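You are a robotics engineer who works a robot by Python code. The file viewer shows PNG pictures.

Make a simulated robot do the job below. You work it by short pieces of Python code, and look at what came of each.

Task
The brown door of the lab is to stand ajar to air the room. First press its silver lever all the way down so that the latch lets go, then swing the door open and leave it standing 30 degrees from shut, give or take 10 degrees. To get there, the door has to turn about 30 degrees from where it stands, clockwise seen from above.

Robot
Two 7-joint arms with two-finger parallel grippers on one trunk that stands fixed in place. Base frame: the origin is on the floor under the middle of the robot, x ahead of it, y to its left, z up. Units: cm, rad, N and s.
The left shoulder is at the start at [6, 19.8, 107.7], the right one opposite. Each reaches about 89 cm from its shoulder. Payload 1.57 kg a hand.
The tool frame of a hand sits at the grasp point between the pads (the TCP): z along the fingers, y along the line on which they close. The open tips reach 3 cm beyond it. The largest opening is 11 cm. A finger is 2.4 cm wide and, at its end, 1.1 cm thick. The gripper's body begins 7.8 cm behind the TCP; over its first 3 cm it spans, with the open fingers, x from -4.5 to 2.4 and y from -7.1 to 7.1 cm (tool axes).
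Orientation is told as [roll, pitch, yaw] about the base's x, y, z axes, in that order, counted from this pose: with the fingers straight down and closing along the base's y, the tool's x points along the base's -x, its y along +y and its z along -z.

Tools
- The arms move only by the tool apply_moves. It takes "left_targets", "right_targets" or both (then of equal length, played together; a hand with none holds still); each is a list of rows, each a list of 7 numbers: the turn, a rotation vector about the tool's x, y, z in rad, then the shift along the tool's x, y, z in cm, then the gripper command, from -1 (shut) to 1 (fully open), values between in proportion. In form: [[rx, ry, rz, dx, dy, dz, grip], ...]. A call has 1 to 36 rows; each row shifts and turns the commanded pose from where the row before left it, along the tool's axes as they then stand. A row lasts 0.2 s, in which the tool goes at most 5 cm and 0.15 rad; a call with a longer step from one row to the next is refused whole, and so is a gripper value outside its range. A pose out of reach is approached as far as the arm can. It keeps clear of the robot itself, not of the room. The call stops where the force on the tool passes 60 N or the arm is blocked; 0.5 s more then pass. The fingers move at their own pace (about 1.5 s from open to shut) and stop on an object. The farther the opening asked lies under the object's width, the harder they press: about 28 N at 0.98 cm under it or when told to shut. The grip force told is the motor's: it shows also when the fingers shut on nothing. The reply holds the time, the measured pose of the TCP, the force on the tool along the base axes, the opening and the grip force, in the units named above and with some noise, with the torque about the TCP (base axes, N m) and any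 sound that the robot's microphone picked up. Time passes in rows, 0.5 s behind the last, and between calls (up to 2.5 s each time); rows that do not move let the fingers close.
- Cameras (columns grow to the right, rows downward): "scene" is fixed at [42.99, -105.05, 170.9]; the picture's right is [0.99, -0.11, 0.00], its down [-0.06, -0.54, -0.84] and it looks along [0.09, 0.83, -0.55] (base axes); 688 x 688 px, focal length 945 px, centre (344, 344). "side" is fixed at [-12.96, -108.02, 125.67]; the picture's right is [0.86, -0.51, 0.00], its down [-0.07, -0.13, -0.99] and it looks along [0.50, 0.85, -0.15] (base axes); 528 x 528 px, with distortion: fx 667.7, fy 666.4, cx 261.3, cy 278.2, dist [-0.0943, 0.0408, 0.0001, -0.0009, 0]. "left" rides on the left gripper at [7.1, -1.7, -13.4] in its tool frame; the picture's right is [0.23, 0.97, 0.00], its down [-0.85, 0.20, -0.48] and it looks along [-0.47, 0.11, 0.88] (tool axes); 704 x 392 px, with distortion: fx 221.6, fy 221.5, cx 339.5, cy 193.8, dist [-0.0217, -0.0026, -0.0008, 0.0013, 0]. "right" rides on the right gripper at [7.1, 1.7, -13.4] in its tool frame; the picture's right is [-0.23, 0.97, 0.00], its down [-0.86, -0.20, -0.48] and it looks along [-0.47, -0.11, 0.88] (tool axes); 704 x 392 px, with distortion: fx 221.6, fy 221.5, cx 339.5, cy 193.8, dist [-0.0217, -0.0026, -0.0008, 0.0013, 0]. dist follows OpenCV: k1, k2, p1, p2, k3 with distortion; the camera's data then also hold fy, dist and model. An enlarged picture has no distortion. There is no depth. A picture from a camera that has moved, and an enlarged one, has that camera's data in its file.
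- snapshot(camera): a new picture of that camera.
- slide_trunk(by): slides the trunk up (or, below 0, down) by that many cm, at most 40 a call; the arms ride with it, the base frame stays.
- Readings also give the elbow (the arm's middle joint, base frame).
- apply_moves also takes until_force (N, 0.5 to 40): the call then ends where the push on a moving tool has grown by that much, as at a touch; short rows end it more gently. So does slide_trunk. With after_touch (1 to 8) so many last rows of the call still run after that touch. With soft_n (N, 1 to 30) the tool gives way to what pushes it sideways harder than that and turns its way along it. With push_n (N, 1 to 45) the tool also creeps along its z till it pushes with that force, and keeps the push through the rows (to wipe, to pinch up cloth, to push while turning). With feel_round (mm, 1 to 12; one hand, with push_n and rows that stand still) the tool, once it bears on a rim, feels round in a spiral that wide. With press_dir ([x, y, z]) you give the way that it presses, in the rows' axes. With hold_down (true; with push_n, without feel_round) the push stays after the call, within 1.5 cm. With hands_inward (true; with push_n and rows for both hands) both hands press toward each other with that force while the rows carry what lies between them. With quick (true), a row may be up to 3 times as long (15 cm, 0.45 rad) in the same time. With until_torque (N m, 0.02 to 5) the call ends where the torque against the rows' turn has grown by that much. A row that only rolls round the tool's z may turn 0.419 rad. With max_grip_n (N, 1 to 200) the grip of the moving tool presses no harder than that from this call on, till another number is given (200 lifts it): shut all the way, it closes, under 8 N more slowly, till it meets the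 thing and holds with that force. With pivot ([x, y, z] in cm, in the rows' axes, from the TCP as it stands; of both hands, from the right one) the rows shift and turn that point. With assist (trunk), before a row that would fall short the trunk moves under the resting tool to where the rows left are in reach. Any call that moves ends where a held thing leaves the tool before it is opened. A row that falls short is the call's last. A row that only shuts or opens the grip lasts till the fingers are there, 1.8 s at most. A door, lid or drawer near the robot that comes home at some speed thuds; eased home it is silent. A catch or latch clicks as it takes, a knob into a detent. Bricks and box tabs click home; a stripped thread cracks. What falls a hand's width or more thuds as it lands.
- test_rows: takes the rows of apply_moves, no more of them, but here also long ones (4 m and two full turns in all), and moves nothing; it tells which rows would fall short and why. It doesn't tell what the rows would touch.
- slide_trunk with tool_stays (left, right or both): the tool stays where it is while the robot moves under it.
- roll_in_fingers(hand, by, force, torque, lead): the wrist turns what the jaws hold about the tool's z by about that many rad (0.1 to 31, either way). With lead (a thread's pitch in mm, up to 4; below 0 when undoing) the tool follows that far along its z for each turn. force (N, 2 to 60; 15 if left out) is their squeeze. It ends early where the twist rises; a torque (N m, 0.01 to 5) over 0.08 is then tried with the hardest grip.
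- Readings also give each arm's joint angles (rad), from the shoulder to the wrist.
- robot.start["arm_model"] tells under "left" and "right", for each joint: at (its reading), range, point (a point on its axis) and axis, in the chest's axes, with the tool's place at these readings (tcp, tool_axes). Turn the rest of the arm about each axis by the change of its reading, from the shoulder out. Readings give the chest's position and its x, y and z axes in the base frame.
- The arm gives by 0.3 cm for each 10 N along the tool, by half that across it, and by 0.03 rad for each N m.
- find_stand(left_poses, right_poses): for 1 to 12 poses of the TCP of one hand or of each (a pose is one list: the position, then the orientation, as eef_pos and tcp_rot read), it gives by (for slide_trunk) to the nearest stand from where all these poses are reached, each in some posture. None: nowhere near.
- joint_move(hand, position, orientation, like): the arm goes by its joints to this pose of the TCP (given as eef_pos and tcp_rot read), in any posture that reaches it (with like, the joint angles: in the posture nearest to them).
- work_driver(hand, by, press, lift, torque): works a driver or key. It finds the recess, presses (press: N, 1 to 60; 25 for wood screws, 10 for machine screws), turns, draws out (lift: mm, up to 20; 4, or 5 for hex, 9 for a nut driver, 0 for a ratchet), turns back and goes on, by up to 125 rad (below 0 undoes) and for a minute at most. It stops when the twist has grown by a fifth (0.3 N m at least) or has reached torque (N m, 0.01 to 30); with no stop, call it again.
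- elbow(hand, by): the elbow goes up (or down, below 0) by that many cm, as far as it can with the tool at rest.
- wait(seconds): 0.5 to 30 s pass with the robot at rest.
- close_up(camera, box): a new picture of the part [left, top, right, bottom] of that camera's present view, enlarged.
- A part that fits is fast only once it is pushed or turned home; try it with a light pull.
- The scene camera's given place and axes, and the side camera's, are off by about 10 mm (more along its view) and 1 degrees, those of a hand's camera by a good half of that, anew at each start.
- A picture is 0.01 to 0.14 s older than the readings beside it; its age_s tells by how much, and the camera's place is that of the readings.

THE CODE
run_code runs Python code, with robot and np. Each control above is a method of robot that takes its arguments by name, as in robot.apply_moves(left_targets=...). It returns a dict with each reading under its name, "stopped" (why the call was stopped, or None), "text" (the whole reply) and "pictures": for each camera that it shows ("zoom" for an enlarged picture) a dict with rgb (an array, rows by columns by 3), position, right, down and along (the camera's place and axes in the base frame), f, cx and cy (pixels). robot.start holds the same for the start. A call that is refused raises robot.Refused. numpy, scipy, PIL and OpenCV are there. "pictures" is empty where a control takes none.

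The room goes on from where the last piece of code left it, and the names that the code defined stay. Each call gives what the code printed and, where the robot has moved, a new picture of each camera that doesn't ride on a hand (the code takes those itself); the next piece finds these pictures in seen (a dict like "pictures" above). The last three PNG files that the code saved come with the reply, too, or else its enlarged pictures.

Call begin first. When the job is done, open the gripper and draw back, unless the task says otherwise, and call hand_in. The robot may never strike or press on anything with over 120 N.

Request:
begin()

```text
The code runs in /workdir/runs/start0.
time: 0.0
left_eef_pos: [32.7, 19.81, 90.76]
left_tcp_rot: [0.0, 0.002, 0.001]
left_contact_force: [0.0, -0.6, 0.7]
left_ft_torque: [0.02, 0.0, 0.05]
left_width: 11.0
left_grasp_force: 0.0
left_joint angles: [0.009, -0.024, 0.103, 2.489, -0.504, 0.778, 0.476]
left_elbow: [8.74, 30.26, 136.79]
right_eef_pos: [54.85, -19.78, 90.81]
right_tcp_rot: [0.0, 0.0, 0.001]
right_contact_force: [0.0, -0.6, -0.1]
right_ft_torque: [0.0, 0.0, -0.01]
right_width: 10.98
right_grasp_force: 0.1
right_joint angles: [-0.298, 0.593, -0.325, 1.634, -0.209, 0.958, 0.148]
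right_elbow: [25.44, -23.44, 131.65]
trunk travel left (down, up): [-52.5, 6.5]
chest position: [0.19, 0.02, 107.59]
chest axes: [[1.0, -0.0001, -0.0015], [0.0001, 1.0, -0.0001], [0.0015, 0.0001, 1.0]]
at 0 s; pictures: scene, side
```

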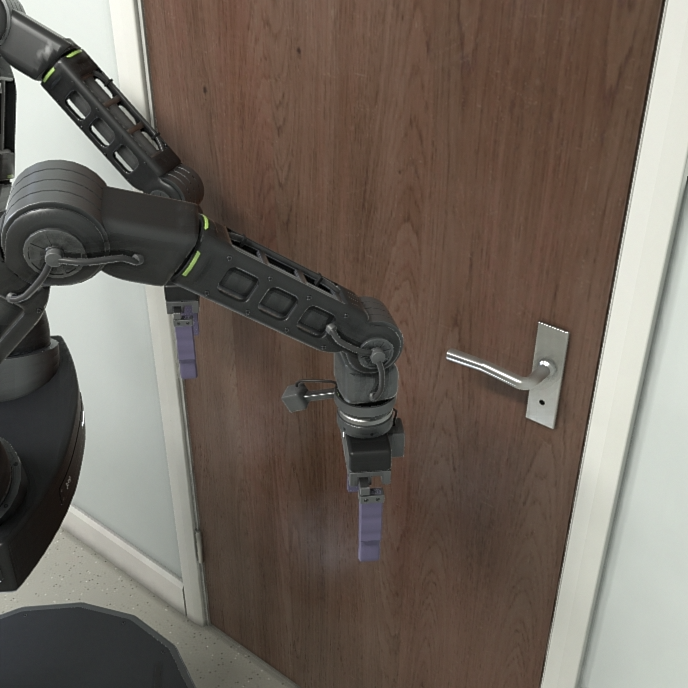

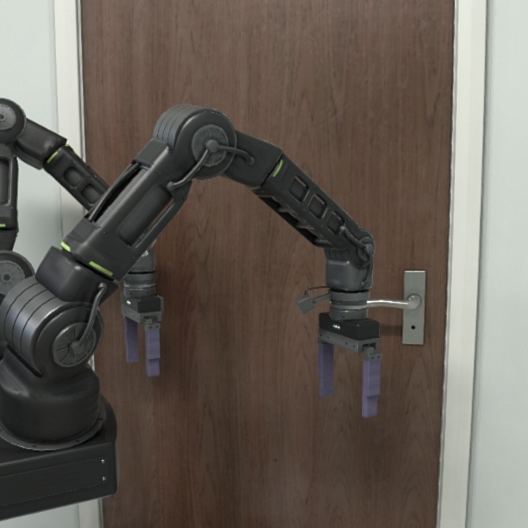

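```python
from PIL import Image
import json
print(robot.start.keys())
print(robot.start['arm_model'])
for k,v in robot.start['pictures'].items():
    print(k,{a:b for a,b in v.items() if a!='rgb'})
def save(p,name):
    Image.fromarray(np.asarray(p['rgb']).astype(np.uint8)).save(name)
r=robot.close_up(camera='scene',box=[430,290,600,460]); z1=r['pictures']['zoom']; save(z1,'z1.png')
r=robot.close_up(camera='side',box=[350,250,470,370]); z2=r['pictures']['zoom']; save(z2,'z2.png')
print({a:b for a,b in z1.items() if a!='rgb'},z1['rgb'].shape)
print({a:b for a,b in z2.items() if a!='rgb'},z2['rgb'].shape)
L=robot.snapshot(camera='left')['pictures']['left'];R=robot.snapshot(camera='right')['pictures']['right']
Image.fromarray(np.vstack([L['rgb'],R['rgb']]).astype(np.uint8)).save('h.png')
print({a:b for a,b in R.items() if a!='rgb'})
```

```text
dict_keys(['stopped', 'text', 'time', 'left_eef_pos', 'left_tcp_rot', 'left_contact_force', 'left_ft_torque', 'left_width', 'left_grasp_force', 'left_joint angles', 'left_elbow', 'right_eef_pos', 'right_tcp_rot', 'right_contact_force', 'right_ft_torque', 'right_width', 'right_grasp_force', 'right_joint angles', 'right_elbow', 'trunk travel left (down, up)', 'chest position', 'chest axes', 'pictures', 'arm_model'])
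{'left': {'at': [0.00803, -0.02356, 0.10367, 2.48797, -0.5044, 0.77772, 0.4763], 'range': [[-2.25147, 2.25147], [-1.46608, 2.05949], [-2.56563, 2.56563], [0.03491, 2.56563], [-2.86234, 2.86234], [-1.41372, 1.41372], [-3.00197, 3.00197]], 'point': [[5.86, 14.33, -15.02], [5.84, 19.83, 0.04], [5.61, 22.99, 8.71], [8.66, 30.08, 29.17], [18.16, 27.15, 23.76], [32.39, 19.83, 7.55], [32.41, 19.83, 0.55]], 'axis': [[-0.0014, 0.3428, 0.9394], [-0.0075, 0.9394, -0.3428], [0.025, -0.3425, -0.9392], [0.096, 0.936, -0.3388], [-0.6249, 0.3216, 0.7114], [0.4585, 0.8887, 0.001], [-0.0019, -0.0001, 1.0]], 'slides': [False, False, False, False, False, False, False], 'tcp': [32.44, 19.83, -16.75], 'tool_axes': [[-1.0, 0.0, -0.0019], [0.0, 1.0, 0.0001], [0.0019, 0.0001, -1.0]]}, 'right': {'at': [-0.2988, 0.59271, -0.32463, 1.63415, -0.20926, 0.95836, 0.148], 'range': [[-2.25147, 2.25147], [-1.46608, 2.05949], [-2.56563, 2.56563], [0.03491, 2.56563], [-2.86234, 2.86234], [-1.41372, 1.41372], [-3.00197, 3.00197]], 'point': [[5.86, -14.36, -15.03], [5.84, -19.86, 0.03], [10.76, -21.06, 7.76], [25.3, -23.46, 23.91], [36.1, -22.6, 20.66], [54.56, -19.86, 7.6], [54.58, -19.86, 0.6]], 'axis': [[0.0014, 0.343, -0.9393], [-0.2949, 0.8977, 0.3274], [0.5326, -0.1301, 0.8363], [-0.0264, 0.9851, 0.17], [0.8106, 0.1207, -0.5731], [-0.1474, 0.9891, -0.0002], [0.0022, 0.0001, -1.0]], 'slides': [False, False, False, False, False, False, False], 'tcp': [54.62, -19.85, -16.7], 'tool_axes': [[-1.0, 0.0, -0.0022], [0.0, 1.0, 0.0001], [0.0022, 0.0001, -1.0]]}}
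scene {'position': array([  42.99, -105.05,  170.9 ]), 'right': array([ 0.9941, -0.1087,  0.    ]), 'down': array([-0.0596, -0.5448, -0.8365]), 'along': array([ 0.0909,  0.8315, -0.548 ]), 'f': 945.1, 'cx': 344.0, 'cy': 344.0, 'age_s': 0.078}
right {'position': array([ 47.93, -18.23, 104.25]), 'right': array([ 2.275e-01,  9.737e-01, -5.000e-04]), 'down': array([ 0.8557, -0.1997,  0.4774]), 'along': array([ 0.4648, -0.1091, -0.8787]), 'f': 221.6, 'cx': 339.5, 'cy': 193.8, 'fy': 221.5, 'dist': array([-0.0217, -0.0026, -0.0008,  0.0013,  0.    ]), 'model': 'radial', 'age_s': 0.026}
left {'position': array([ 25.73,  18.02, 104.17]), 'right': array([-2.253e-01,  9.743e-01,  2.000e-04]), 'down': array([0.8557, 0.1978, 0.4782]), 'along': array([ 0.4658,  0.1079, -0.8783]), 'f': 221.6, 'cx': 339.5, 'cy': 193.8, 'fy': 221.5, 'dist': array([-0.0217, -0.0026, -0.0008,  0.0013,  0.    ]), 'model': 'radial', 'age_s': 0.038}
side {'position': array([ -12.96, -108.02,  125.67]), 'right': array([ 0.8602, -0.51  ,  0.    ]), 'down': array([-0.0743, -0.1254, -0.9893]), 'along': array([ 0.5046,  0.851 , -0.1458]), 'f': 667.7, 'cx': 261.3, 'cy': 278.2, 'fy': 666.4, 'dist': array([-0.0943,  0.0408,  0.0001, -0.0009,  0.    ]), 'model': 'radial', 'age_s': 0.061}
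{'position': array([  42.99, -105.05,  170.9 ]), 'right': array([ 0.9941, -0.1087,  0.    ]), 'down': array([-0.0596, -0.5448, -0.8365]), 'along': array([ 0.0909,  0.8315, -0.548 ]), 'f': 3825.0, 'cx': -348.0, 'cy': 218.5, 'age_s': 0.078} (688, 688, 3)
{'position': array([ -12.96, -108.02,  125.67]), 'right': array([ 0.8602, -0.51  ,  0.    ]), 'down': array([-0.0743, -0.1254, -0.9893]), 'along': array([ 0.5046,  0.851 , -0.1458]), 'f': 2882.8, 'cx': -383.8, 'cy': 124.7, 'age_s': 0.061} (528, 528, 3)
{'position': array([ 47.93, -18.23, 104.25]), 'right': array([ 2.275e-01,  9.737e-01, -5.000e-04]), 'down': array([ 0.8557, -0.1997,  0.4774]), 'along': array([ 0.4648, -0.1091, -0.8787]), 'f': 221.6, 'cx': 339.5, 'cy': 193.8, 'fy': 221.5, 'dist': array([-0.0217, -0.0026, -0.0008,  0.0013,  0.    ]), 'model': 'radial', 'age_s': 0.026}
at 0 s; pictures: z1.png, z2.png, h.png
```

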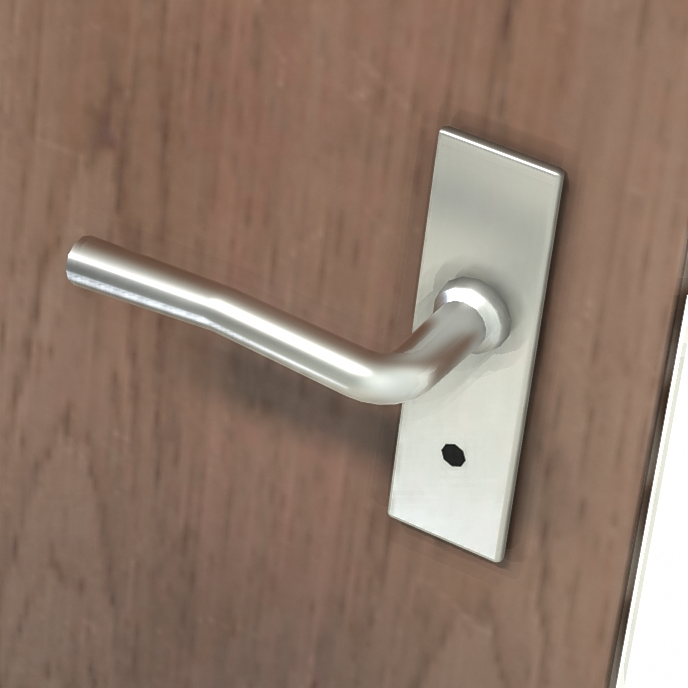

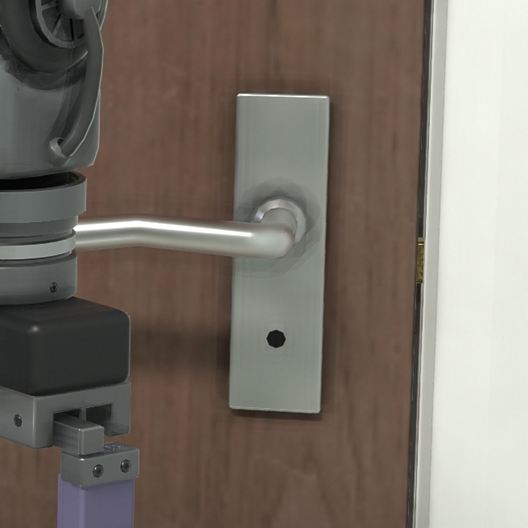

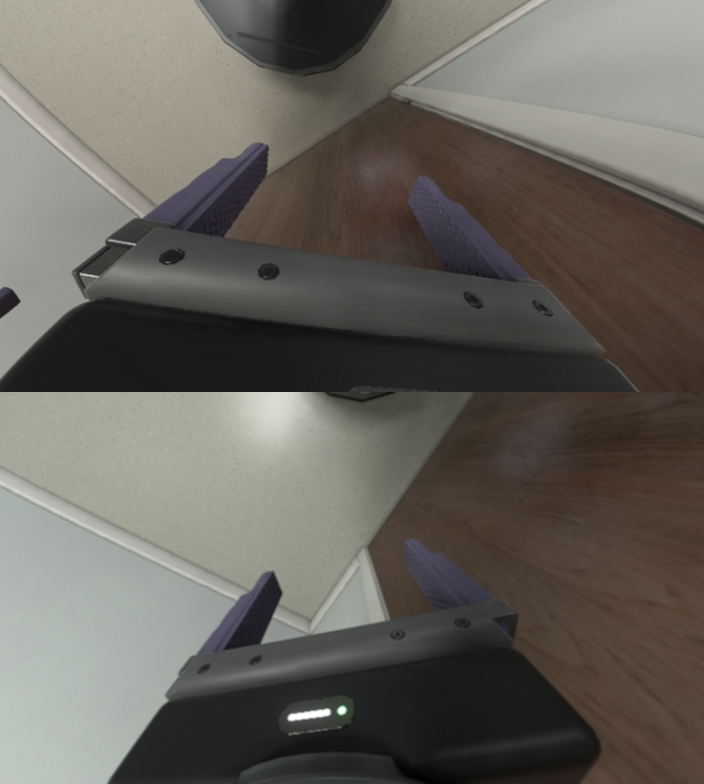

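```python
import cv2
def ray(p,u,v):
    if 'dist' in p and p.get('dist') is not None:
        K=np.array([[p['f'],0,p['cx']],[0,p.get('fy',p['f']),p['cy']],[0,0,1]])
        x,y=cv2.undistortPoints(np.array([[[u,v]]],float),K,np.array(p['dist'],float))[0,0]
    else:
        x,y=(u-p['cx'])/p['f'],(v-p['cy'])/p['f']
    d=np.array(p['along'])+x*np.array(p['right'])+y*np.array(p['down'])
    return np.array(p['position'],float),d/np.linalg.norm(d)
def tri(*obs):
    A=np.zeros((3,3));b=np.zeros(3);rs=[]
    for p,u,v in obs:
        o,d=ray(p,u,v);M=np.eye(3)-np.outer(d,d);A+=M;b+=M@o;rs.append((o,M))
    x=np.linalg.solve(A,b)
    return x,[round(float(np.linalg.norm(M@(x-o))),2) for o,M in rs]
def proj(p,X):
    d=np.array(X,float)-p['position'];x,y,z=d@p['right'],d@p['down'],d@p['along']
    x/=z;y/=z
    if p.get('dist') is not None:
        k1,k2,p1,p2,k3=p['dist'];r2=x*x+y*y;s=1+k1*r2+k2*r2*r2+k3*r2**3
        x,y=x*s+2*p1*x*y+p2*(r2+2*x*x),y*s+p1*(r2+2*y*y)+2*p2*x*y
    return np.array([p['cx']+p['f']*x,p['cy']+p.get('fy',p['f'])*y])
np.set_printoptions(precision=3,suppress=True)
for n,a,b in [('TL',(441,129),(237,95)),('TR',(562,175),(329,96)),('BL',(388,514),(229,408)),('BR',(499,562),(320,413)),('hole',(453.5,455),(276,339)),('boss',(472,315),(279,221)),('elbow',(388,380),(270,239))]:
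    print(n,tri((z1,*a),(z2,*b)))
S0=robot.start['pictures']['scene'];D0=robot.start['pictures']['side']
r=robot.close_up(camera='scene',box=[130,490,300,660]); z3=r['pictures']['zoom']; save(z3,'z3.png')
r=robot.close_up(camera='scene',box=[130,260,430,560]); z4=r['pictures']['zoom']; save(z4,'z4.png')
r=robot.close_up(camera='side',box=[110,250,400,540-12]); z5=r['pictures']['zoom']; save(z5,'z5.png')
```

```text
TL (array([ 78.418,  -8.82 , 108.174]), [0.85, 0.85])
TR (array([ 81.263, -11.833, 108.249]), [0.81, 0.81])
BL (array([78.274, -9.064, 93.432]), [0.86, 0.86])
BR (array([ 81.139, -12.01 ,  93.472]), [0.88, 0.88])
hole (array([ 79.635, -10.583,  96.865]), [0.86, 0.86])
boss (array([ 79.526, -10.679, 102.432]), [0.82, 0.82])
elbow (array([ 75.977, -13.836, 102.449]), [0.84, 0.84])
at 0 s; pictures: z3.png, z4.png, z5.png
```

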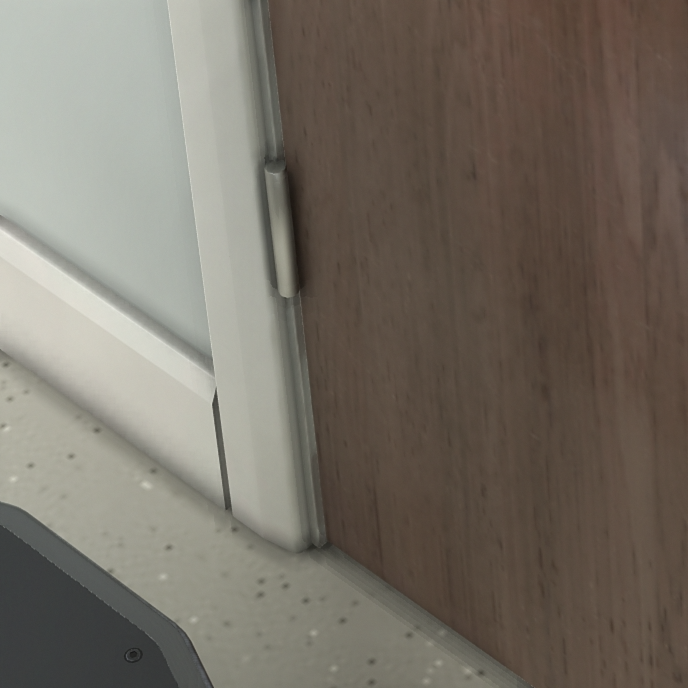

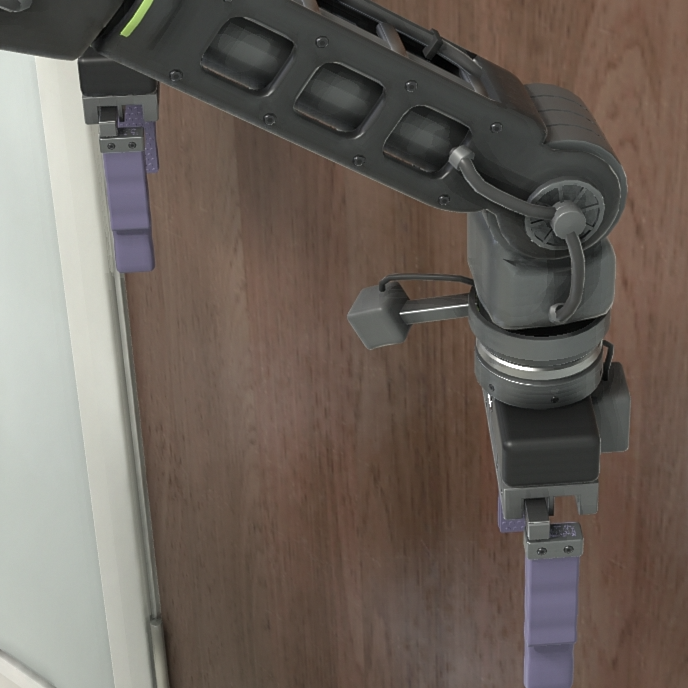

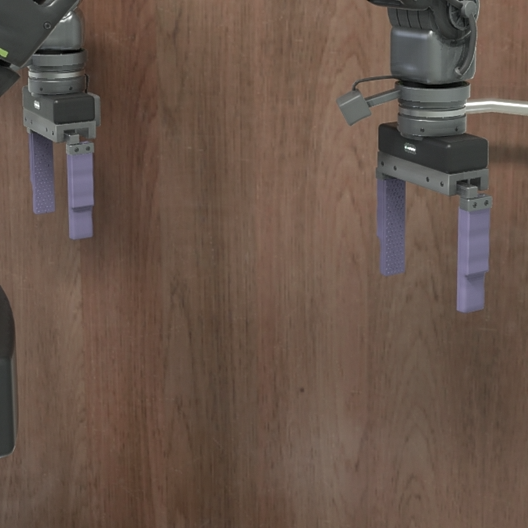

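```python
def onz(p,u,v,z):
    o,d=ray(p,u,v);return o+d*(z-o[2])/d[2]
for z in (0,1):
    print('z',z,'corner',onz(z3,328,545,z),onz(z3,530,684,z),onz(S0,297,686,z))
    print(' Lcam',onz(L,391,96,z),onz(L,268,177,z))
    print(' Rcam',onz(R,473,2,z),onz(R,367,546-392,z),onz(R,312,630-392,z))
print('base',onz(L,290,73,0),onz(L,290,73,25),onz(S0,190,680,30))
# finger tips
for nm,X in [('R near tip',(54.85,-19.78-6.05,87.81)),('R far tip',(54.85,-19.78+6.05,87.81)),('L near',(32.7,19.81-6.05,87.76)),('L far',(32.7,19.81+6.05,87.76))]:
    print(nm,proj(S0,X),proj(z4,X),proj(D0,X),proj(z5,X))
```

```text
z 0 corner [28.688 41.943  0.   ] [39.618 31.26   0.   ] [46.987 23.474  0.   ]
 Lcam [28.98  41.651  0.   ] [79.679 -7.334  0.   ]
 Rcam [35.552 35.29   0.   ] [ 84.595 -13.084   0.   ] [128.81  -54.192   0.   ]
z 1 corner [28.772 41.083  1.   ] [39.637 30.462  1.   ] [46.964 22.721  1.   ]
 Lcam [28.949 41.424  1.   ] [79.162 -7.09   1.   ]
 Rcam [35.671 34.776  1.   ] [ 84.244 -13.133   1.   ] [128.034 -53.847   1.   ]
base [29.982 -2.113  0.   ] [28.962  2.719 25.   ] [27.611  4.206 30.   ]
R near tip [370.709 559.422] [552.054 686.651] [360.58  411.733] [454.072 302.455]
R far tip [358.372 490.895] [523.761 529.491] [318.077 392.178] [377.24  266.658]
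L near [191.483 379.798] [141.017 274.699] [146.453 372.767] [ 68.774 231.847]
L far [193.382 336.858] [145.372 176.22 ] [126.023 358.829] [ 31.927 206.81 ]
at 0 s; pictures: none, as the robot has not moved
```

```python
from scipy.spatial.transform import Rotation as Rot
from scipy.optimize import least_squares
AM=robot.start['arm_model']
R0=np.diag([-1.,1,-1])
def rpy2R(r): return Rot.from_euler('xyz',r).as_matrix()@R0
def R2rpy(R): return Rot.from_matrix(R@R0.T).as_euler('xyz')
def rv(a,t): a=np.array(a,float);return Rot.from_rotvec(a/np.linalg.norm(a)*t).as_matrix()
def fk(h,q,chest=(0.19,0.02,107.59)):
    m=AM[h];R=np.eye(3);t=np.array(chest,float);pts=[]
    for i in range(7):
        p=np.array(m['point'][i]);pts.append(R@p+t)
        Ri=rv(m['axis'][i],q[i]-m['at'][i]);t=t+R@(p-Ri@p);R=R@Ri
    return R@np.array(m['tcp'])+t,R@np.array(m['tool_axes']).T,np.array(pts)
def ik(h,P,R,q0,dz=0,w=0.02):
    rg=np.array(AM[h]['range']);ch=(0.19,0.02,107.59+dz)
    def f(q):
        p,r,_=fk(h,q,ch);return np.r_[p-P,20*Rot.from_matrix(r@R.T).as_rotvec(),w*(q-q0)]
    s=least_squares(f,np.clip(q0,rg[:,0]+.051,rg[:,1]-.051),bounds=(rg[:,0]+.05,rg[:,1]-.05))
    return s.x,np.linalg.norm(s.fun[:6])
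# side camera correction by fingers
obs=[((54.85,-19.78-6.05,87.81),(471,309),None),((54.85,-19.78+6.05,87.81),(392,273),None),((32.7,19.81-6.05,87.76),(81,238),None),((32.7,19.81+6.05,87.76),(43,212),None)]
def rotcam(p,w):
    q=dict(p);M=Rot.from_rotvec(w).as_matrix()
    for k in('right','down','along'):q[k]=M@p[k]
    return q
s=least_squares(lambda w:np.r_[np.concatenate([proj(rotcam(z5,w),X)-uv for X,uv,_ in obs]),w*100],np.zeros(3));wD=s.x;print(wD,s.fun)
z2c=rotcam(z2,wD)
for n,a,b in [('TL',(441,129),(237,95)),('TR',(562,175),(329,96)),('BL',(388,514),(229,408)),('BR',(499,562),(320,413)),('boss',(472,315),(279,221)),('elbow',(388,380),(270,239)),('kink',(215,312),(135,233))]:
    print(n,tri((z1,*a),(z2c,*b)))
H=np.array([28.4,41.3,0]);a0=np.radians(-44.5)
u=np.array([np.cos(a0),np.sin(a0),0]);n=np.array([-np.sin(a0),np.cos(a0),0]);Z=np.array([0,0,1.])
B=np.array([81,-10,102.])
G=B-5*n-7*u
qR=np.array(AM['right']['at'])
for tilt in (0,20,35,50):
  for sgn in (1,-1):
    t=np.radians(tilt);zt=n*np.cos(t)-Z*np.sin(t);xt=-u*sgn;Rg=np.c_[xt,np.cross(zt,xt),zt]
    for dz in (6,0,-15,-30):
        q=qR.copy();errs=[];
        for (lev,door,back) in [(0,0,10),(0,0,0),(20,0,0),(45,0,0),(45,6,0),(0,8,0),(0,16,0),(0,24,0),(0,31,0),(0,31,6)]:
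            M=rv(n,-np.radians(lev));P=B+M@(G-B);Rr=M@Rg
            M=rv(Z,-np.radians(door));P=H+M@(P-H);Rr=M@Rr;P=P-back*Rr[:,2]
            q,e=ik('right',P,Rr,q,dz);errs.append(e)
        print(tilt,sgn,dz,np.round(errs,1),np.round(q,2))
```

```text
[0.006 0.001 0.01 ] [-2.926 -0.381 -1.129 -0.297  1.355 -0.069  2.603  0.93   0.605  0.056
  1.048]
TL (array([ 78.324,  -7.573, 108.136]), [0.09, 0.09])
TR (array([ 81.194, -10.609, 108.207]), [0.05, 0.05])
BL (array([78.162, -7.808, 93.31 ]), [0.07, 0.07])
BR (array([ 81.055, -10.769,  93.345]), [0.09, 0.09])
boss (array([ 79.433,  -9.448, 102.36 ]), [0.05, 0.05])
elbow (array([ 75.862, -12.671, 102.381]), [0.09, 0.09])
kink (array([ 71.402,  -8.689, 102.481]), [0.13, 0.13])
0 1 6 [0.  0.  0.  0.  0.  0.  0.  0.9 5.  5.9] [ 2.04  0.83  0.74  2.52  1.18  1.07 -1.76]
0 1 0 [0.  0.  0.  0.  0.  0.  0.  2.3 7.  8. ] [ 1.84  0.38  0.66  2.52  1.29  1.36 -1.52]
0 1 -15 [0.  0.  0.  0.  0.  0.  0.  1.5 5.9 6.8] [ 0.22 -0.85 -0.44  2.52  0.96  0.86 -0.23]
0 1 -30 [0. 0. 0. 0. 0. 0. 0. 0. 0. 0.] [ 0.33 -1.12 -0.04  2.49  1.11  0.66  0.13]
0 -1 6 [0.  0.  0.  0.  0.  0.  0.  0.9 5.  5.9] [ 1.62  0.66  0.35  2.52 -1.79 -1.36 -1.86]
0 -1 0 [0.  0.  0.  0.  0.  0.  0.  2.4 7.  8. ] [ 1.84  0.38  0.66  2.52 -1.85 -1.36 -1.52]
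0 -1 -15 [0.  0.  0.  0.  0.  0.  0.  1.5 5.9 6.8] [-0.21 -1.05 -0.6   2.52  0.48  0.61 -2.95]
0 -1 -30 [0. 0. 0. 0. 0. 0. 0. 0. 0. 0.] [ 0.29 -1.13 -0.05  2.49 -2.08 -0.63  0.16]
20 1 6 [0.  0.  0.  0.  0.  0.  0.  2.1 7.1 8.5] [-0.49 -0.29 -1.49  2.52  1.09  0.89 -0.95]
20 1 0 [0. 0. 0. 0. 0. 0. 0. 2. 7. 8.] [ 0.21 -0.51 -0.57  2.52  0.85  0.81 -0.36]
20 1 -15 [0.  0.  0.  0.  0.  0.  0.  0.  1.9 1.9] [ 0.87 -1.02  0.12  2.52  1.06  1.05  0.04]
20 1 -30 [0. 0. 0. 0. 0. 0. 0. 0. 0. 0.] [ 0.24 -0.96  0.08  2.14  0.41  0.84  0.85]
20 -1 6 [0.  0.  0.  0.  0.  0.  0.  2.1 7.1 8.5] [-0.53  0.24 -1.66  2.52 -1.75 -1.36 -1.12]
20 -1 0 [0. 0. 0. 0. 0. 0. 0. 2. 7. 8.] [-0.32 -0.81 -0.9   2.52  0.25  0.59 -2.95]
20 -1 -15 [0.  0.  0.  0.  0.  0.  0.  0.  1.9 1.9] [ 0.08 -1.03 -0.15  2.52 -2.81 -0.63  0.69]
20 -1 -30 [0. 0. 0. 0. 0. 0. 0. 0. 0. 0.] [ 0.62 -0.99  0.15  2.14  0.78  1.01 -2.59]
35 1 6 [0.  0.  0.  0.  0.  0.  0.  0.7 5.8 6.9] [ 0.59 -0.4  -0.06  2.52  0.8   0.7  -0.12]
35 1 0 [0.  0.  0.  0.  0.  0.  0.  0.  4.6 5. ] [ 1.36 -0.81  0.53  2.52  1.11  1.14 -0.17]
35 1 -15 [0. 0. 0. 0. 0. 0. 0. 0. 0. 0.] [ 0.18 -0.93  0.04  2.38  0.2   0.78  0.93]
35 1 -30 [0.5 0.2 0.  0.  0.  0.  0.  0.  0.  0. ] [ 0.31 -0.77  0.2   1.86  0.23  1.13  1.05]
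35 -1 6 [0.  0.  0.  0.  0.  0.  0.  0.7 5.8 6.9] [-1.22  0.81 -2.22  2.52 -1.78 -1.36 -0.52]
35 -1 0 [0.  0.  0.  0.  0.  0.  0.  0.  4.6 5. ] [ 0.62 -0.65  0.08  2.52  0.68  0.76 -2.95]
35 -1 -15 [0. 0. 0. 0. 0. 0. 0. 0. 0. 0.] [ 0.16 -0.92  0.03  2.38  0.17  0.78 -2.19]
35 -1 -30 [0.5 0.2 0.  0.  0.  0.  0.  0.  0.  0. ] [ 0.32 -0.77  0.2   1.86  0.24  1.13 -2.09]
50 1 6 [0.  0.  0.  0.  0.  0.  0.  0.  3.  3.4] [ 1.67 -1.01  0.88  2.52  1.22  1.2  -0.13]
50 1 0 [0.  0.  0.  0.  0.  0.  0.  0.  1.3 1. ] [ 1.53 -1.12  0.69  2.52  1.15  1.27 -0.02]
50 1 -15 [0. 0. 0. 0. 0. 0. 0. 0. 0. 0.] [-0.45 -0.71 -0.14  2.14 -0.44  1.11  1.59]
50 1 -30 [5.2 3.6 0.1 0.  0.  0.6 0.  0.  0.  0.8] [ 0.24 -0.55  0.3   1.61 -0.    1.36  1.26]
50 -1 6 [0.  0.  0.  0.  0.  0.  0.  0.  3.  3.3] [ 1.12 -0.63  0.61  2.52  0.81  0.76 -2.95]
50 -1 0 [0.  0.  0.  0.  0.  0.  0.  0.  1.3 1. ] [ 1.16 -0.89  0.57  2.52  0.9   0.96 -2.95]
50 -1 -15 [0. 0. 0. 0. 0. 0. 0. 0. 0. 0.] [-0.24 -0.7  -0.04  2.14 -0.3   1.07 -1.69]
50 -1 -30 [5.2 3.6 0.1 0.  0.  0.6 0.  0.  0.  0.8] [ 0.24 -0.55  0.3   1.6  -0.    1.36 -1.88]
at 0 s; pictures: none, as the robot has not moved
```

```python
def st(): 
    return robot.wait(seconds=0.5)
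def pose(r,h): return np.array(r[h+'_eef_pos'],float),rpy2R(r[h+'_tcp_rot'])
def rows_path(P,R,wps,grip,ds=3.0,da=0.1):
    rows=[]
    for P2,R2 in wps:
        w=Rot.from_matrix(R.T@R2).as_rotvec();N=max(1,int(np.ceil(max(np.linalg.norm(P2-P)/ds,np.linalg.norm(w)/da))))
        d=(P2-P)/N
        for i in range(N):
            rows.append([*(w/N),*(R.T@d),grip]);R=R@Rot.from_rotvec(w/N).as_matrix();P=P+d
    return [[float(x) for x in r] for r in rows]
cur=robot.start
P,R_=pose(cur,'left')
for tgt,yaw in [((23,3,92),0),((23,3,92),-0.8),((21,3,98),-0.8),((20,5,100),-1.0)]:
    rows=rows_path(P,R_,[(np.array([29,9,92.]),rpy2R([0,0,yaw/2])),(np.array(tgt,float),rpy2R([0,0,yaw]))],1)
    print(tgt,yaw,robot.test_rows(left_targets=rows)['text'])
```

```text
(23, 3, 92) 0 every row is in reach
(23, 3, 92) -0.8 left hand would fall short: row 9 (row 9: the arm would meet the robot's body; short by 1.2 cm and 0.052 rad; the last pose is in reach with the trunk moved by -5.0 cm; with assist the robot looks for a place from which the rows are in reach)
(21, 3, 98) -0.8 every row is in reach
(20, 5, 100) -1.0 every row is in reach
at 0 s; pictures: scene, side
```

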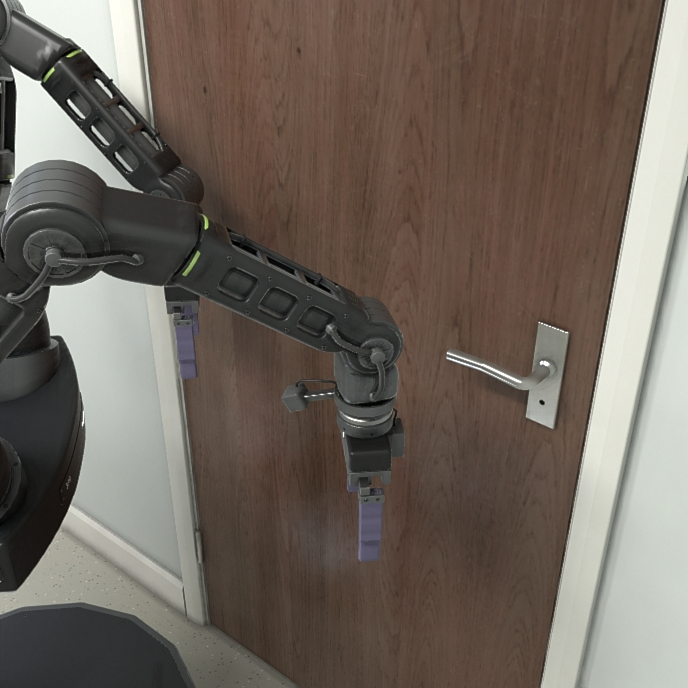

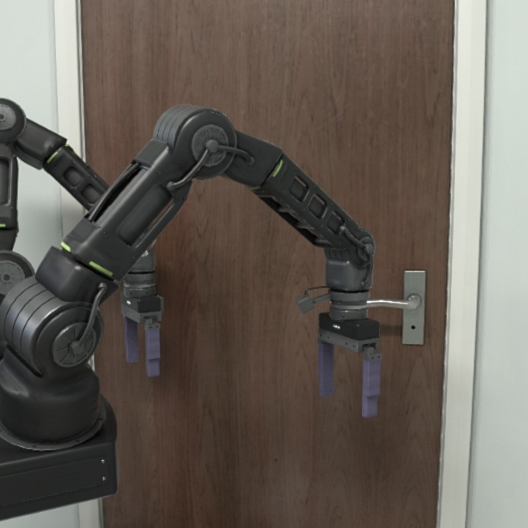

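```python
rows=rows_path(P,R_,[(np.array([28,9,93.]),rpy2R([0,0,-0.1])),(np.array([21,4,99.]),rpy2R([0,0,-0.2]))],1,ds=2)
t=robot.test_rows(left_targets=rows)['text'];print(t)
if 'every row' in t:
    cur=robot.apply_moves(left_targets=rows);print(cur['text'])
    L1=robot.snapshot(camera='left')['pictures']['left'];save(L1,'l.png')
```

```text
every row is in reach
time: 2.9
left_eef_pos: [20.76, 4.06, 99.19]
left_tcp_rot: [0.004, -0.007, -0.2]
left_contact_force: [-0.4, -0.1, 0.5]
left_ft_torque: [0.0, 0.0, -0.02]
left_width: 11.0
left_grasp_force: 0.0
left_joint angles: [-0.41, -0.168, 0.511, 2.519, -0.161, 1.051, 0.801]
left_elbow: [3.14, 29.49, 137.15]
right_eef_pos: [54.84, -19.78, 90.83]
right_tcp_rot: [0.0, 0.002, 0.001]
right_contact_force: [0.3, -0.7, -0.7]
right_ft_torque: [0.04, 0.0, -0.02]
right_width: 10.98
right_grasp_force: 0.1
right_joint angles: [-0.298, 0.595, -0.325, 1.63, -0.208, 0.962, 0.148]
right_elbow: [25.61, -23.51, 131.52]
left joints allow a turn about the tool's z of: [3.84, -2.269]
trunk travel left (down, up): [-52.5, 6.5]
chest position: [0.18, 0.16, 107.68]
chest axes: [[1.0, 0.0, -0.001], [0.0, 1.0, 0.0001], [0.001, -0.0001, 1.0]]
at 3 s; pictures: scene, side, l.png
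```

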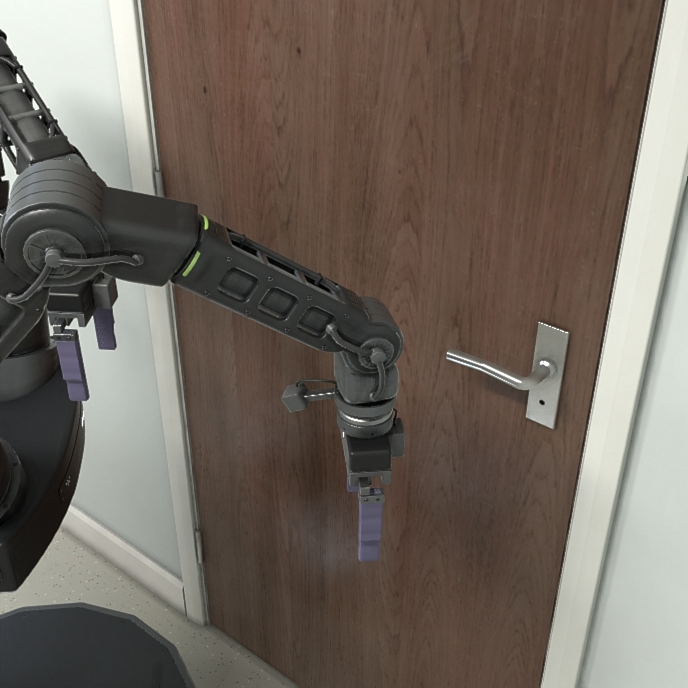

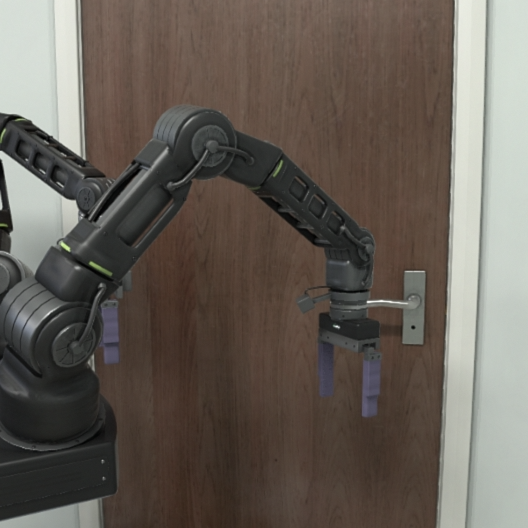

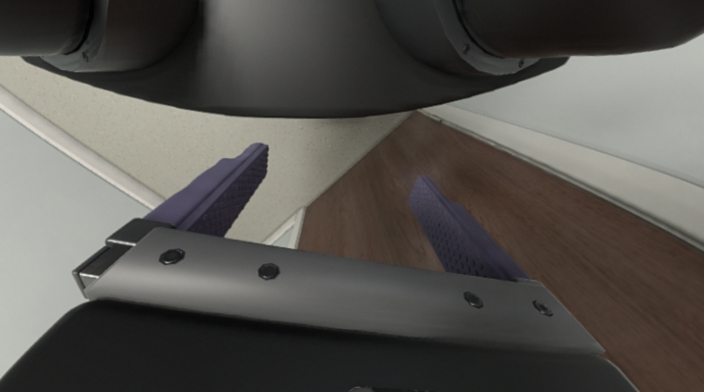

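```python
r=robot.close_up(camera='scene',box=[100,130,220,250]); z6=r['pictures']['zoom']; save(z6,'z6.png')
B=np.array([79.7,-9.2,102.4]);G=np.array([71.2,-8.5,102.4])
def grasp_R(tilt):
    t=np.radians(tilt);zt=n*np.cos(t)-Z*np.sin(t);xt=-u;return np.c_[xt,np.cross(zt,xt),zt]
Rg=grasp_R(25)
P,R_=pose(cur,'right')
Ppre=G-13*Rg[:,2]
print(Ppre,R2rpy(Rg))
rows=rows_path(P,R_,[(Ppre,Rg)],1,ds=2,da=0.08)
t=robot.test_rows(right_targets=rows)['text'];print(len(rows),t)
if 'every row' in t:
    cur=robot.apply_moves(right_targets=rows);print(cur['text'])
    R1=robot.snapshot(camera='right')['pictures']['right'];save(R1,'r.png')
```

```text
[ 62.942 -16.904 107.894] [ 1.134  0.    -0.777]
17 every row is in reach
time: 7.4
left_eef_pos: [20.79, 4.04, 99.15]
left_tcp_rot: [0.004, -0.001, -0.201]
left_contact_force: [-0.8, 0.0, 0.3]
left_ft_torque: [0.0, 0.01, -0.02]
left_width: 11.0
left_grasp_force: 0.0
left_joint angles: [-0.408, -0.166, 0.51, 2.519, -0.161, 1.051, 0.799]
left_elbow: [3.52, 29.6, 136.74]
right_eef_pos: [62.77, -16.9, 108.02]
right_tcp_rot: [1.136, -0.003, -0.777]
right_contact_force: [-0.4, 0.3, 0.3]
right_ft_torque: [-0.02, -0.01, 0.03]
right_width: 10.98
right_grasp_force: 0.1
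right_joint angles: [0.243, 0.264, 0.051, 1.855, 1.15, 0.672, -0.394]
right_elbow: [17.43, -32.39, 133.9]
right joints allow a turn about the tool's z of: [3.316, -2.618]
trunk travel left (down, up): [-52.5, 6.5]
chest position: [0.18, 0.13, 107.68]
chest axes: [[1.0, 0.0, -0.0009], [0.0, 1.0, 0.0005], [0.0009, -0.0005, 1.0]]
at 7 s; pictures: scene, side, z6.png, r.png
```

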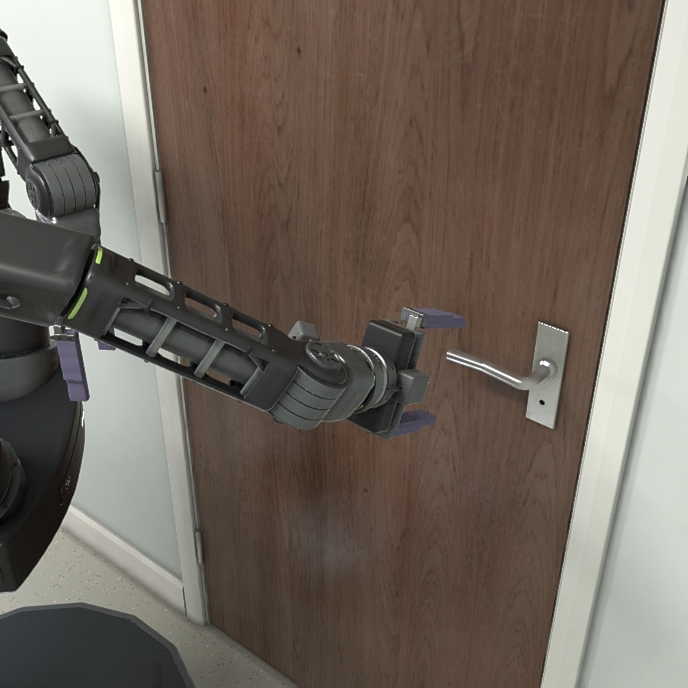

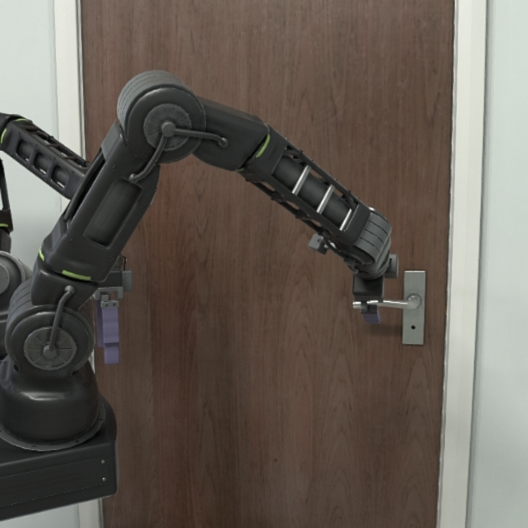

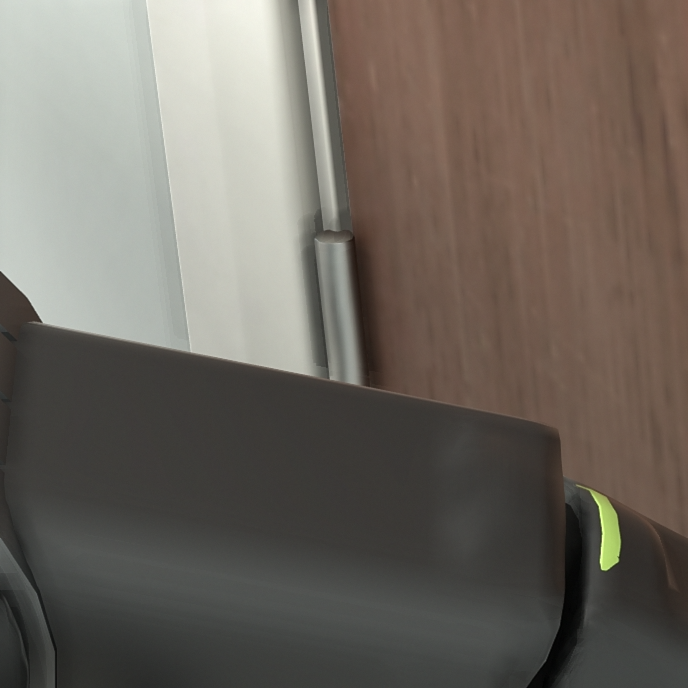

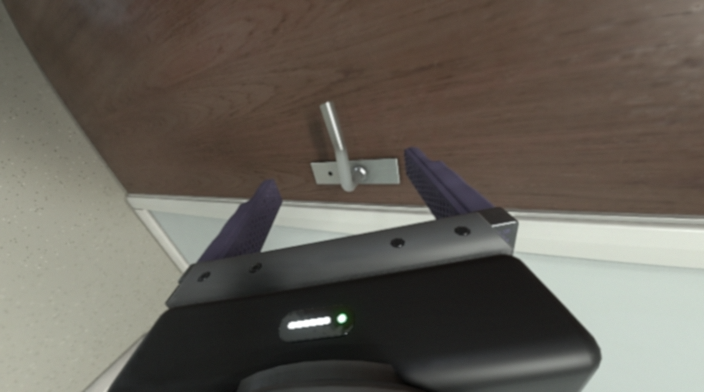

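```python
r=robot.close_up(camera='right',box=[290,90,410,210]); z7=r['pictures']['zoom']; save(z7,'z7.png')
print({a:b for a,b in z7.items() if a!='rgb'},z7['rgb'].shape)
r=robot.close_up(camera='scene',box=[390,290,580,480]); z8=r['pictures']['zoom']; save(z8,'z8.png')
r=robot.close_up(camera='side',box=[340,250,460,370]); z9=r['pictures']['zoom']; save(z9,'z9.png')
c8=dict(cur)
cur=robot.slide_trunk(by=-22,tool_stays='right');print(cur['text'])
```

```text
{'position': array([ 49.66, -20.1 , 115.28]), 'right': array([0.448, 0.136, 0.884]), 'down': array([ 0.246, -0.969,  0.024]), 'along': array([ 0.86 ,  0.207, -0.468]), 'f': 717.2, 'cx': 318.0, 'cy': 337.7, 'age_s': 0.028} (390, 704, 3)
time: 11.2
left_eef_pos: [20.71, 4.11, 77.09]
left_tcp_rot: [0.004, -0.001, -0.201]
left_contact_force: [-0.9, 0.0, 0.4]
left_ft_torque: [-0.02, -0.01, 0.0]
left_width: 11.0
left_grasp_force: 0.1
left_joint angles: [-0.405, -0.162, 0.515, 2.52, -0.161, 1.047, 0.801]
left_elbow: [3.46, 29.7, 115.2]
right_eef_pos: [62.73, -16.87, 107.99]
right_tcp_rot: [1.135, -0.001, -0.774]
right_contact_force: [0.0, 0.5, -0.1]
right_ft_torque: [0.01, 0.03, -0.01]
right_width: 10.98
right_grasp_force: 0.0
right_joint angles: [0.028, 0.138, 0.009, 1.395, 0.635, 0.923, 0.401]
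right_elbow: [13.81, -30.11, 114.52]
trunk travel left (down, up): [-30.5, 28.5]
chest position: [0.09, 0.0, 85.85]
chest axes: [[1.0, 0.0, -0.0009], [0.0, 1.0, 0.0004], [0.0009, -0.0004, 1.0]]
at 11 s; pictures: scene, side, z7.png, z8.png, z9.png
```

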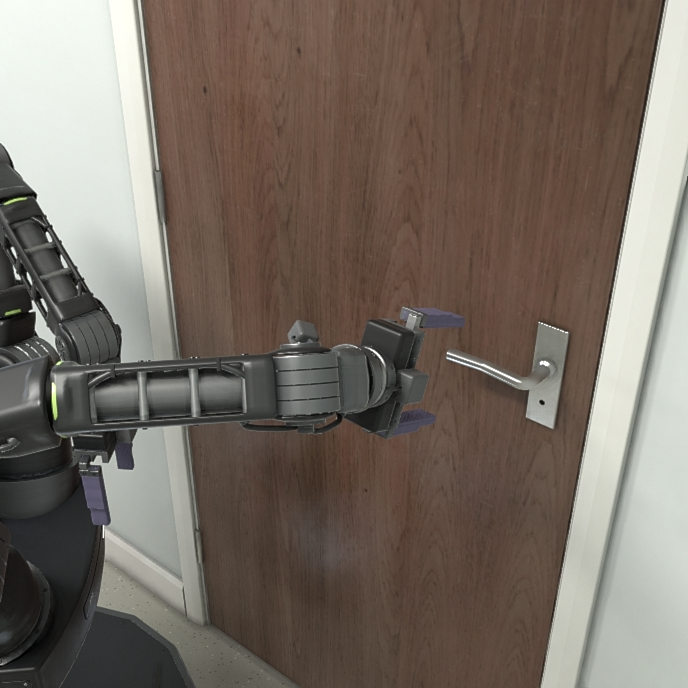

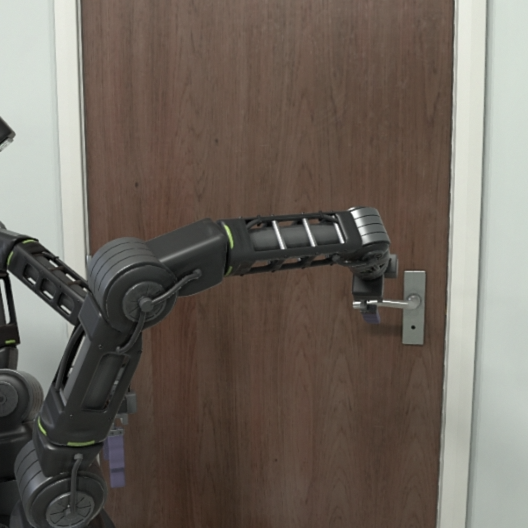

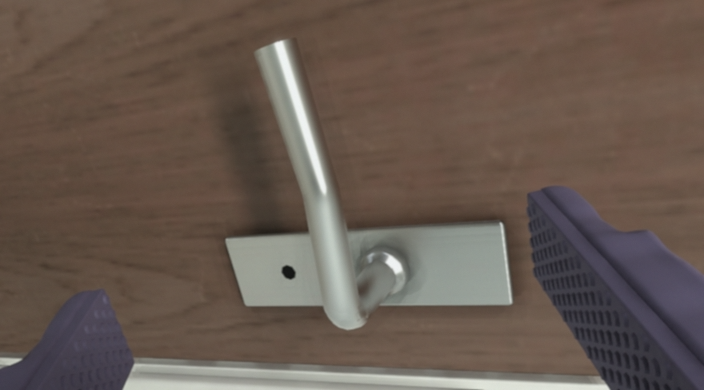

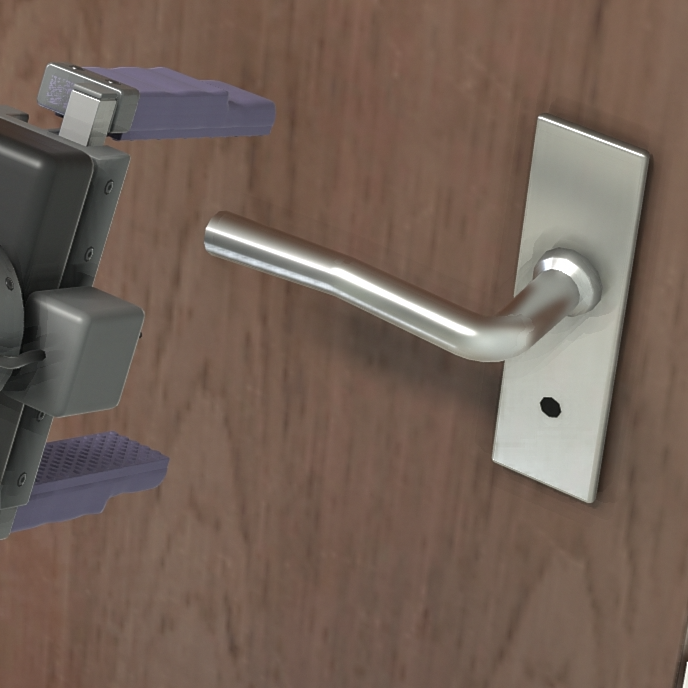

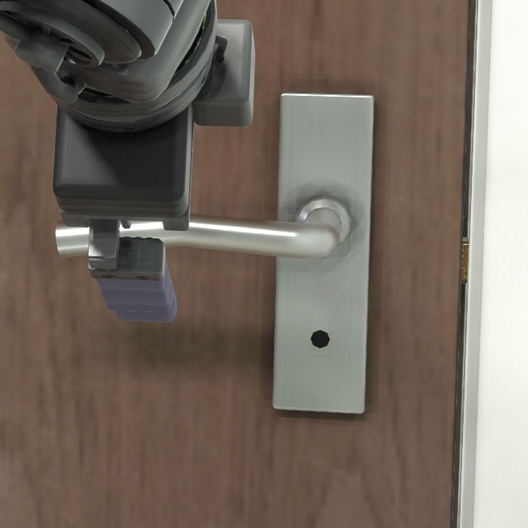

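```python
P8,R8=pose(c8,'right')
T=lambda *a:P8+R8@np.array(a)
known=[('S',z8,T(-1.15,5.5,3),(271,133)),('S',z8,T(-1.15,-5.5,3),(168,459)),('S',z8,T(1.15,-5.5,3),(113,432)),
('S',z4,(32.7,19.81-6.3,87.76),(135,270)),
('D',z9,T(1.15,-6.5,3),(119,320)),('D',z9,T(-1.15,-6.5,3),(175,321)),
('R',z7,T(1.15,5.5,3),(528,193)),('R',z7,T(1.15,-5.5,3),(103,290)),('R',z7,T(-1.15,-5.5,3),(133,360))]+[('D',z5,X,uv) for X,uv,_ in obs]
for c,p,X,uv in known: print(c,proj(p,X),uv)
pts={'TL':[('S',z1,(441,129)),('D',z2,(237,95)),('R',z7,(502,222))],
'TR':[('S',z1,(562,175)),('D',z2,(329,96)),('R',z7,(512,303))],
'BL':[('S',z1,(388,514)),('D',z2,(229,408)),('R',z7,(226,238))],
'BR':[('S',z1,(499,562)),('D',z2,(320,413)),('R',z7,(245,305))],
'hole':[('S',z1,(453.5,455)),('D',z2,(276,339)),('R',z7,(289,272))],
'boss':[('S',z1,(472,315)),('D',z2,(279,221)),('R',z7,(382,272))],
'elbow':[('S',z1,(388,380)),('D',z2,(270,239)),('R',z7,(345,308))],
'kink':[('S',z1,(215,309)),('D',z2,(135,233)),('R',z7,(320,195))],
'end':[('S',z8,(215,233)),('D',z9,(56,242)),('R',z7,(275,47))]}
names=list(pts)
def cam(p,x):
    q=rotcam(p,x[:3]);q['position']=p['position']+x[3:];return q
ci={'S':0,'D':1,'R':2}
def res(x):
    C=x[:18].reshape(3,6);X=x[18:].reshape(-1,3);o=[]
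    def e(c,p,X,uv,sig):
        q=cam(p,C[ci[c]]);d=(np.array(X)-q['position'])@q['along'];return (proj(q,X)-uv)*d/p['f']/sig
    for c,p,Xk,uv in known:o+=list(e(c,p,Xk,uv,0.15))
    for i,nm in enumerate(names):
        for c,p,uv in pts[nm]:o+=list(e(c,p,X[i],uv,0.05 if i<5 else 0.2))
    o+=list((C[:,:3]/np.array([[.012],[.012],[.007]])).ravel())+list((C[:,3:]/np.array([[.8],[.8],[.4]])).ravel())
    return np.array(o)
x0=np.r_[np.zeros(18),np.concatenate([tri(*[(p,*uv) for c,p,uv in pts[nm]])[0] for nm in names])]
s=least_squares(res,x0);CC=s.x[:18].reshape(3,6);print(CC,s.cost);XX=dict(zip(names,s.x[18:].reshape(-1,3)))
Pc=np.mean([XX[k] for k in('TL','TR','BL','BR')],0)
for k,v in XX.items():print(k,v,'u,n,z rel plate',np.array([u,n,Z])@(v-Pc))
Sc=lambda p:cam(p,CC[0]);Dc=lambda p:cam(p,CC[1])
print('hinge',tri((Sc(z6),335,237),(Dc(D0),78,160)))
for z in (0,1):print(onz(Sc(z3),328,545,z),onz(Sc(z3),530,684,z),onz(Sc(S0),297,686,z))
```

```text
S [271.066 148.83 ] (271, 133)
S [175.201 464.276] (168, 459)
S [117.327 438.151] (113, 432)
S [140.92 276.88] (135, 270)
D [ 83.285 304.587] (119, 320)
D [139.411 307.197] (175, 321)
R [530.884 185.982] (528, 193)
R [ 90.308 282.994] (103, 290)
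R [122.679 359.925] (133, 360)
D [454.072 302.455] (471, 309)
D [377.24  266.658] (392, 273)
D [ 68.774 231.847] (81, 238)
D [ 31.927 206.81 ] (43, 212)
[[-0.    -0.006  0.001 -0.009  0.284 -0.703]
 [ 0.002  0.004  0.005 -0.146  1.09   0.474]
 [ 0.001  0.001  0.003 -0.785 -0.174  0.34 ]] 11.719692595754863
TL [ 78.382  -7.557 107.873] u,n,z rel plate [-2.084  0.056  7.404]
TR [ 81.323 -10.434 107.901] u,n,z rel plate [2.03  0.065 7.432]
BL [78.355 -7.671 93.059] u,n,z rel plate [-2.024 -0.045 -7.41 ]
BR [ 81.257 -10.568  93.043] u,n,z rel plate [ 2.077 -0.076 -7.426]
hole [79.704 -9.205 96.502] u,n,z rel plate [ 0.014 -0.193 -3.967]
boss [ 79.529  -9.362 102.038] u,n,z rel plate [-0.001 -0.429  1.569]
elbow [ 76.089 -12.314 101.986] u,n,z rel plate [-0.385 -4.945  1.517]
kink [ 71.412  -8.909 102.425] u,n,z rel plate [-6.108 -5.794  1.956]
end [ 68.029  -4.495 101.585] u,n,z rel plate [-11.614  -5.017   1.116]
hinge (array([ 25.916,  15.255, 125.447]), [7.32, 7.32])
[29.544 41.512  0.   ] [40.435 30.944  0.   ] [47.785 23.233  0.   ]
[29.622 40.652  1.   ] [40.45  30.147  1.   ] [47.756 22.481  1.   ]
at 11 s; pictures: none, as the robot has not moved
```

```python
def onplane(p,uu,vv,P0,nn):
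    o,d=ray(p,uu,vv);return o+d*((P0-o)@nn)/(d@nn)
print('hinge',onplane(Sc(z6),335,237,Pc,n),onplane(Sc(z3),275,168,Pc,n))
G=(XX['kink']+XX['end'])/2; B=XX['boss'].copy()
xt=XX['end']-XX['kink'];xt/=np.linalg.norm(xt)
zt=grasp_R(25)[:,2];xt=xt-zt*(xt@zt);xt/=np.linalg.norm(xt)
Rg=np.c_[xt,np.cross(zt,xt),zt];print(G,Rg)
P,R_=pose(cur,'right')
rows=[[0,0,0,0,0,0,0.0]]+rows_path(P,R_,[(G-5*zt,Rg)],0.0,ds=1.5,da=0.05)
cur=robot.apply_moves(right_targets=rows,until_force=8);print(cur['text'])
r=robot.close_up(camera='right',box=[240,80,440,280]); z10=r['pictures']['zoom']; save(z10,'z10.png')
r=robot.close_up(camera='scene',box=[410,290,600,480]); z11=r['pictures']['zoom']; save(z11,'z11.png')
```

```text
hinge [ 28.839  41.051 109.585] [28.927 40.964 29.509]
[ 69.721  -6.702 102.005] [[-0.734  0.239  0.635]
 [ 0.675  0.355  0.646]
 [-0.071  0.904 -0.423]]
time: 16.2
left_eef_pos: [20.72, 4.13, 77.04]
left_tcp_rot: [0.004, -0.001, -0.201]
left_contact_force: [0.4, 0.1, -0.6]
left_ft_torque: [-0.02, 0.01, -0.02]
left_width: 11.0
left_grasp_force: 0.1
left_joint angles: [-0.405, -0.162, 0.515, 2.52, -0.161, 1.045, 0.803]
left_elbow: [3.46, 29.7, 115.2]
right_eef_pos: [66.6, -10.13, 104.0]
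right_tcp_rot: [1.133, -0.067, -0.745]
right_contact_force: [-0.5, -0.2, -0.3]
right_ft_torque: [0.01, -0.01, 0.0]
right_width: 5.49
right_grasp_force: 0.1
right_joint angles: [-0.047, 0.264, 0.059, 1.415, 0.609, 0.733, 0.351]
right_elbow: [17.28, -28.86, 113.05]
right joints allow a turn about the tool's z of: [2.793, -4.189]
trunk travel left (down, up): [-30.5, 28.5]
chest position: [0.1, 0.01, 85.85]
chest axes: [[1.0, 0.0, -0.001], [0.0, 1.0, 0.0003], [0.001, -0.0003, 1.0]]
at 16 s; pictures: scene, side, z10.png, z11.png
```

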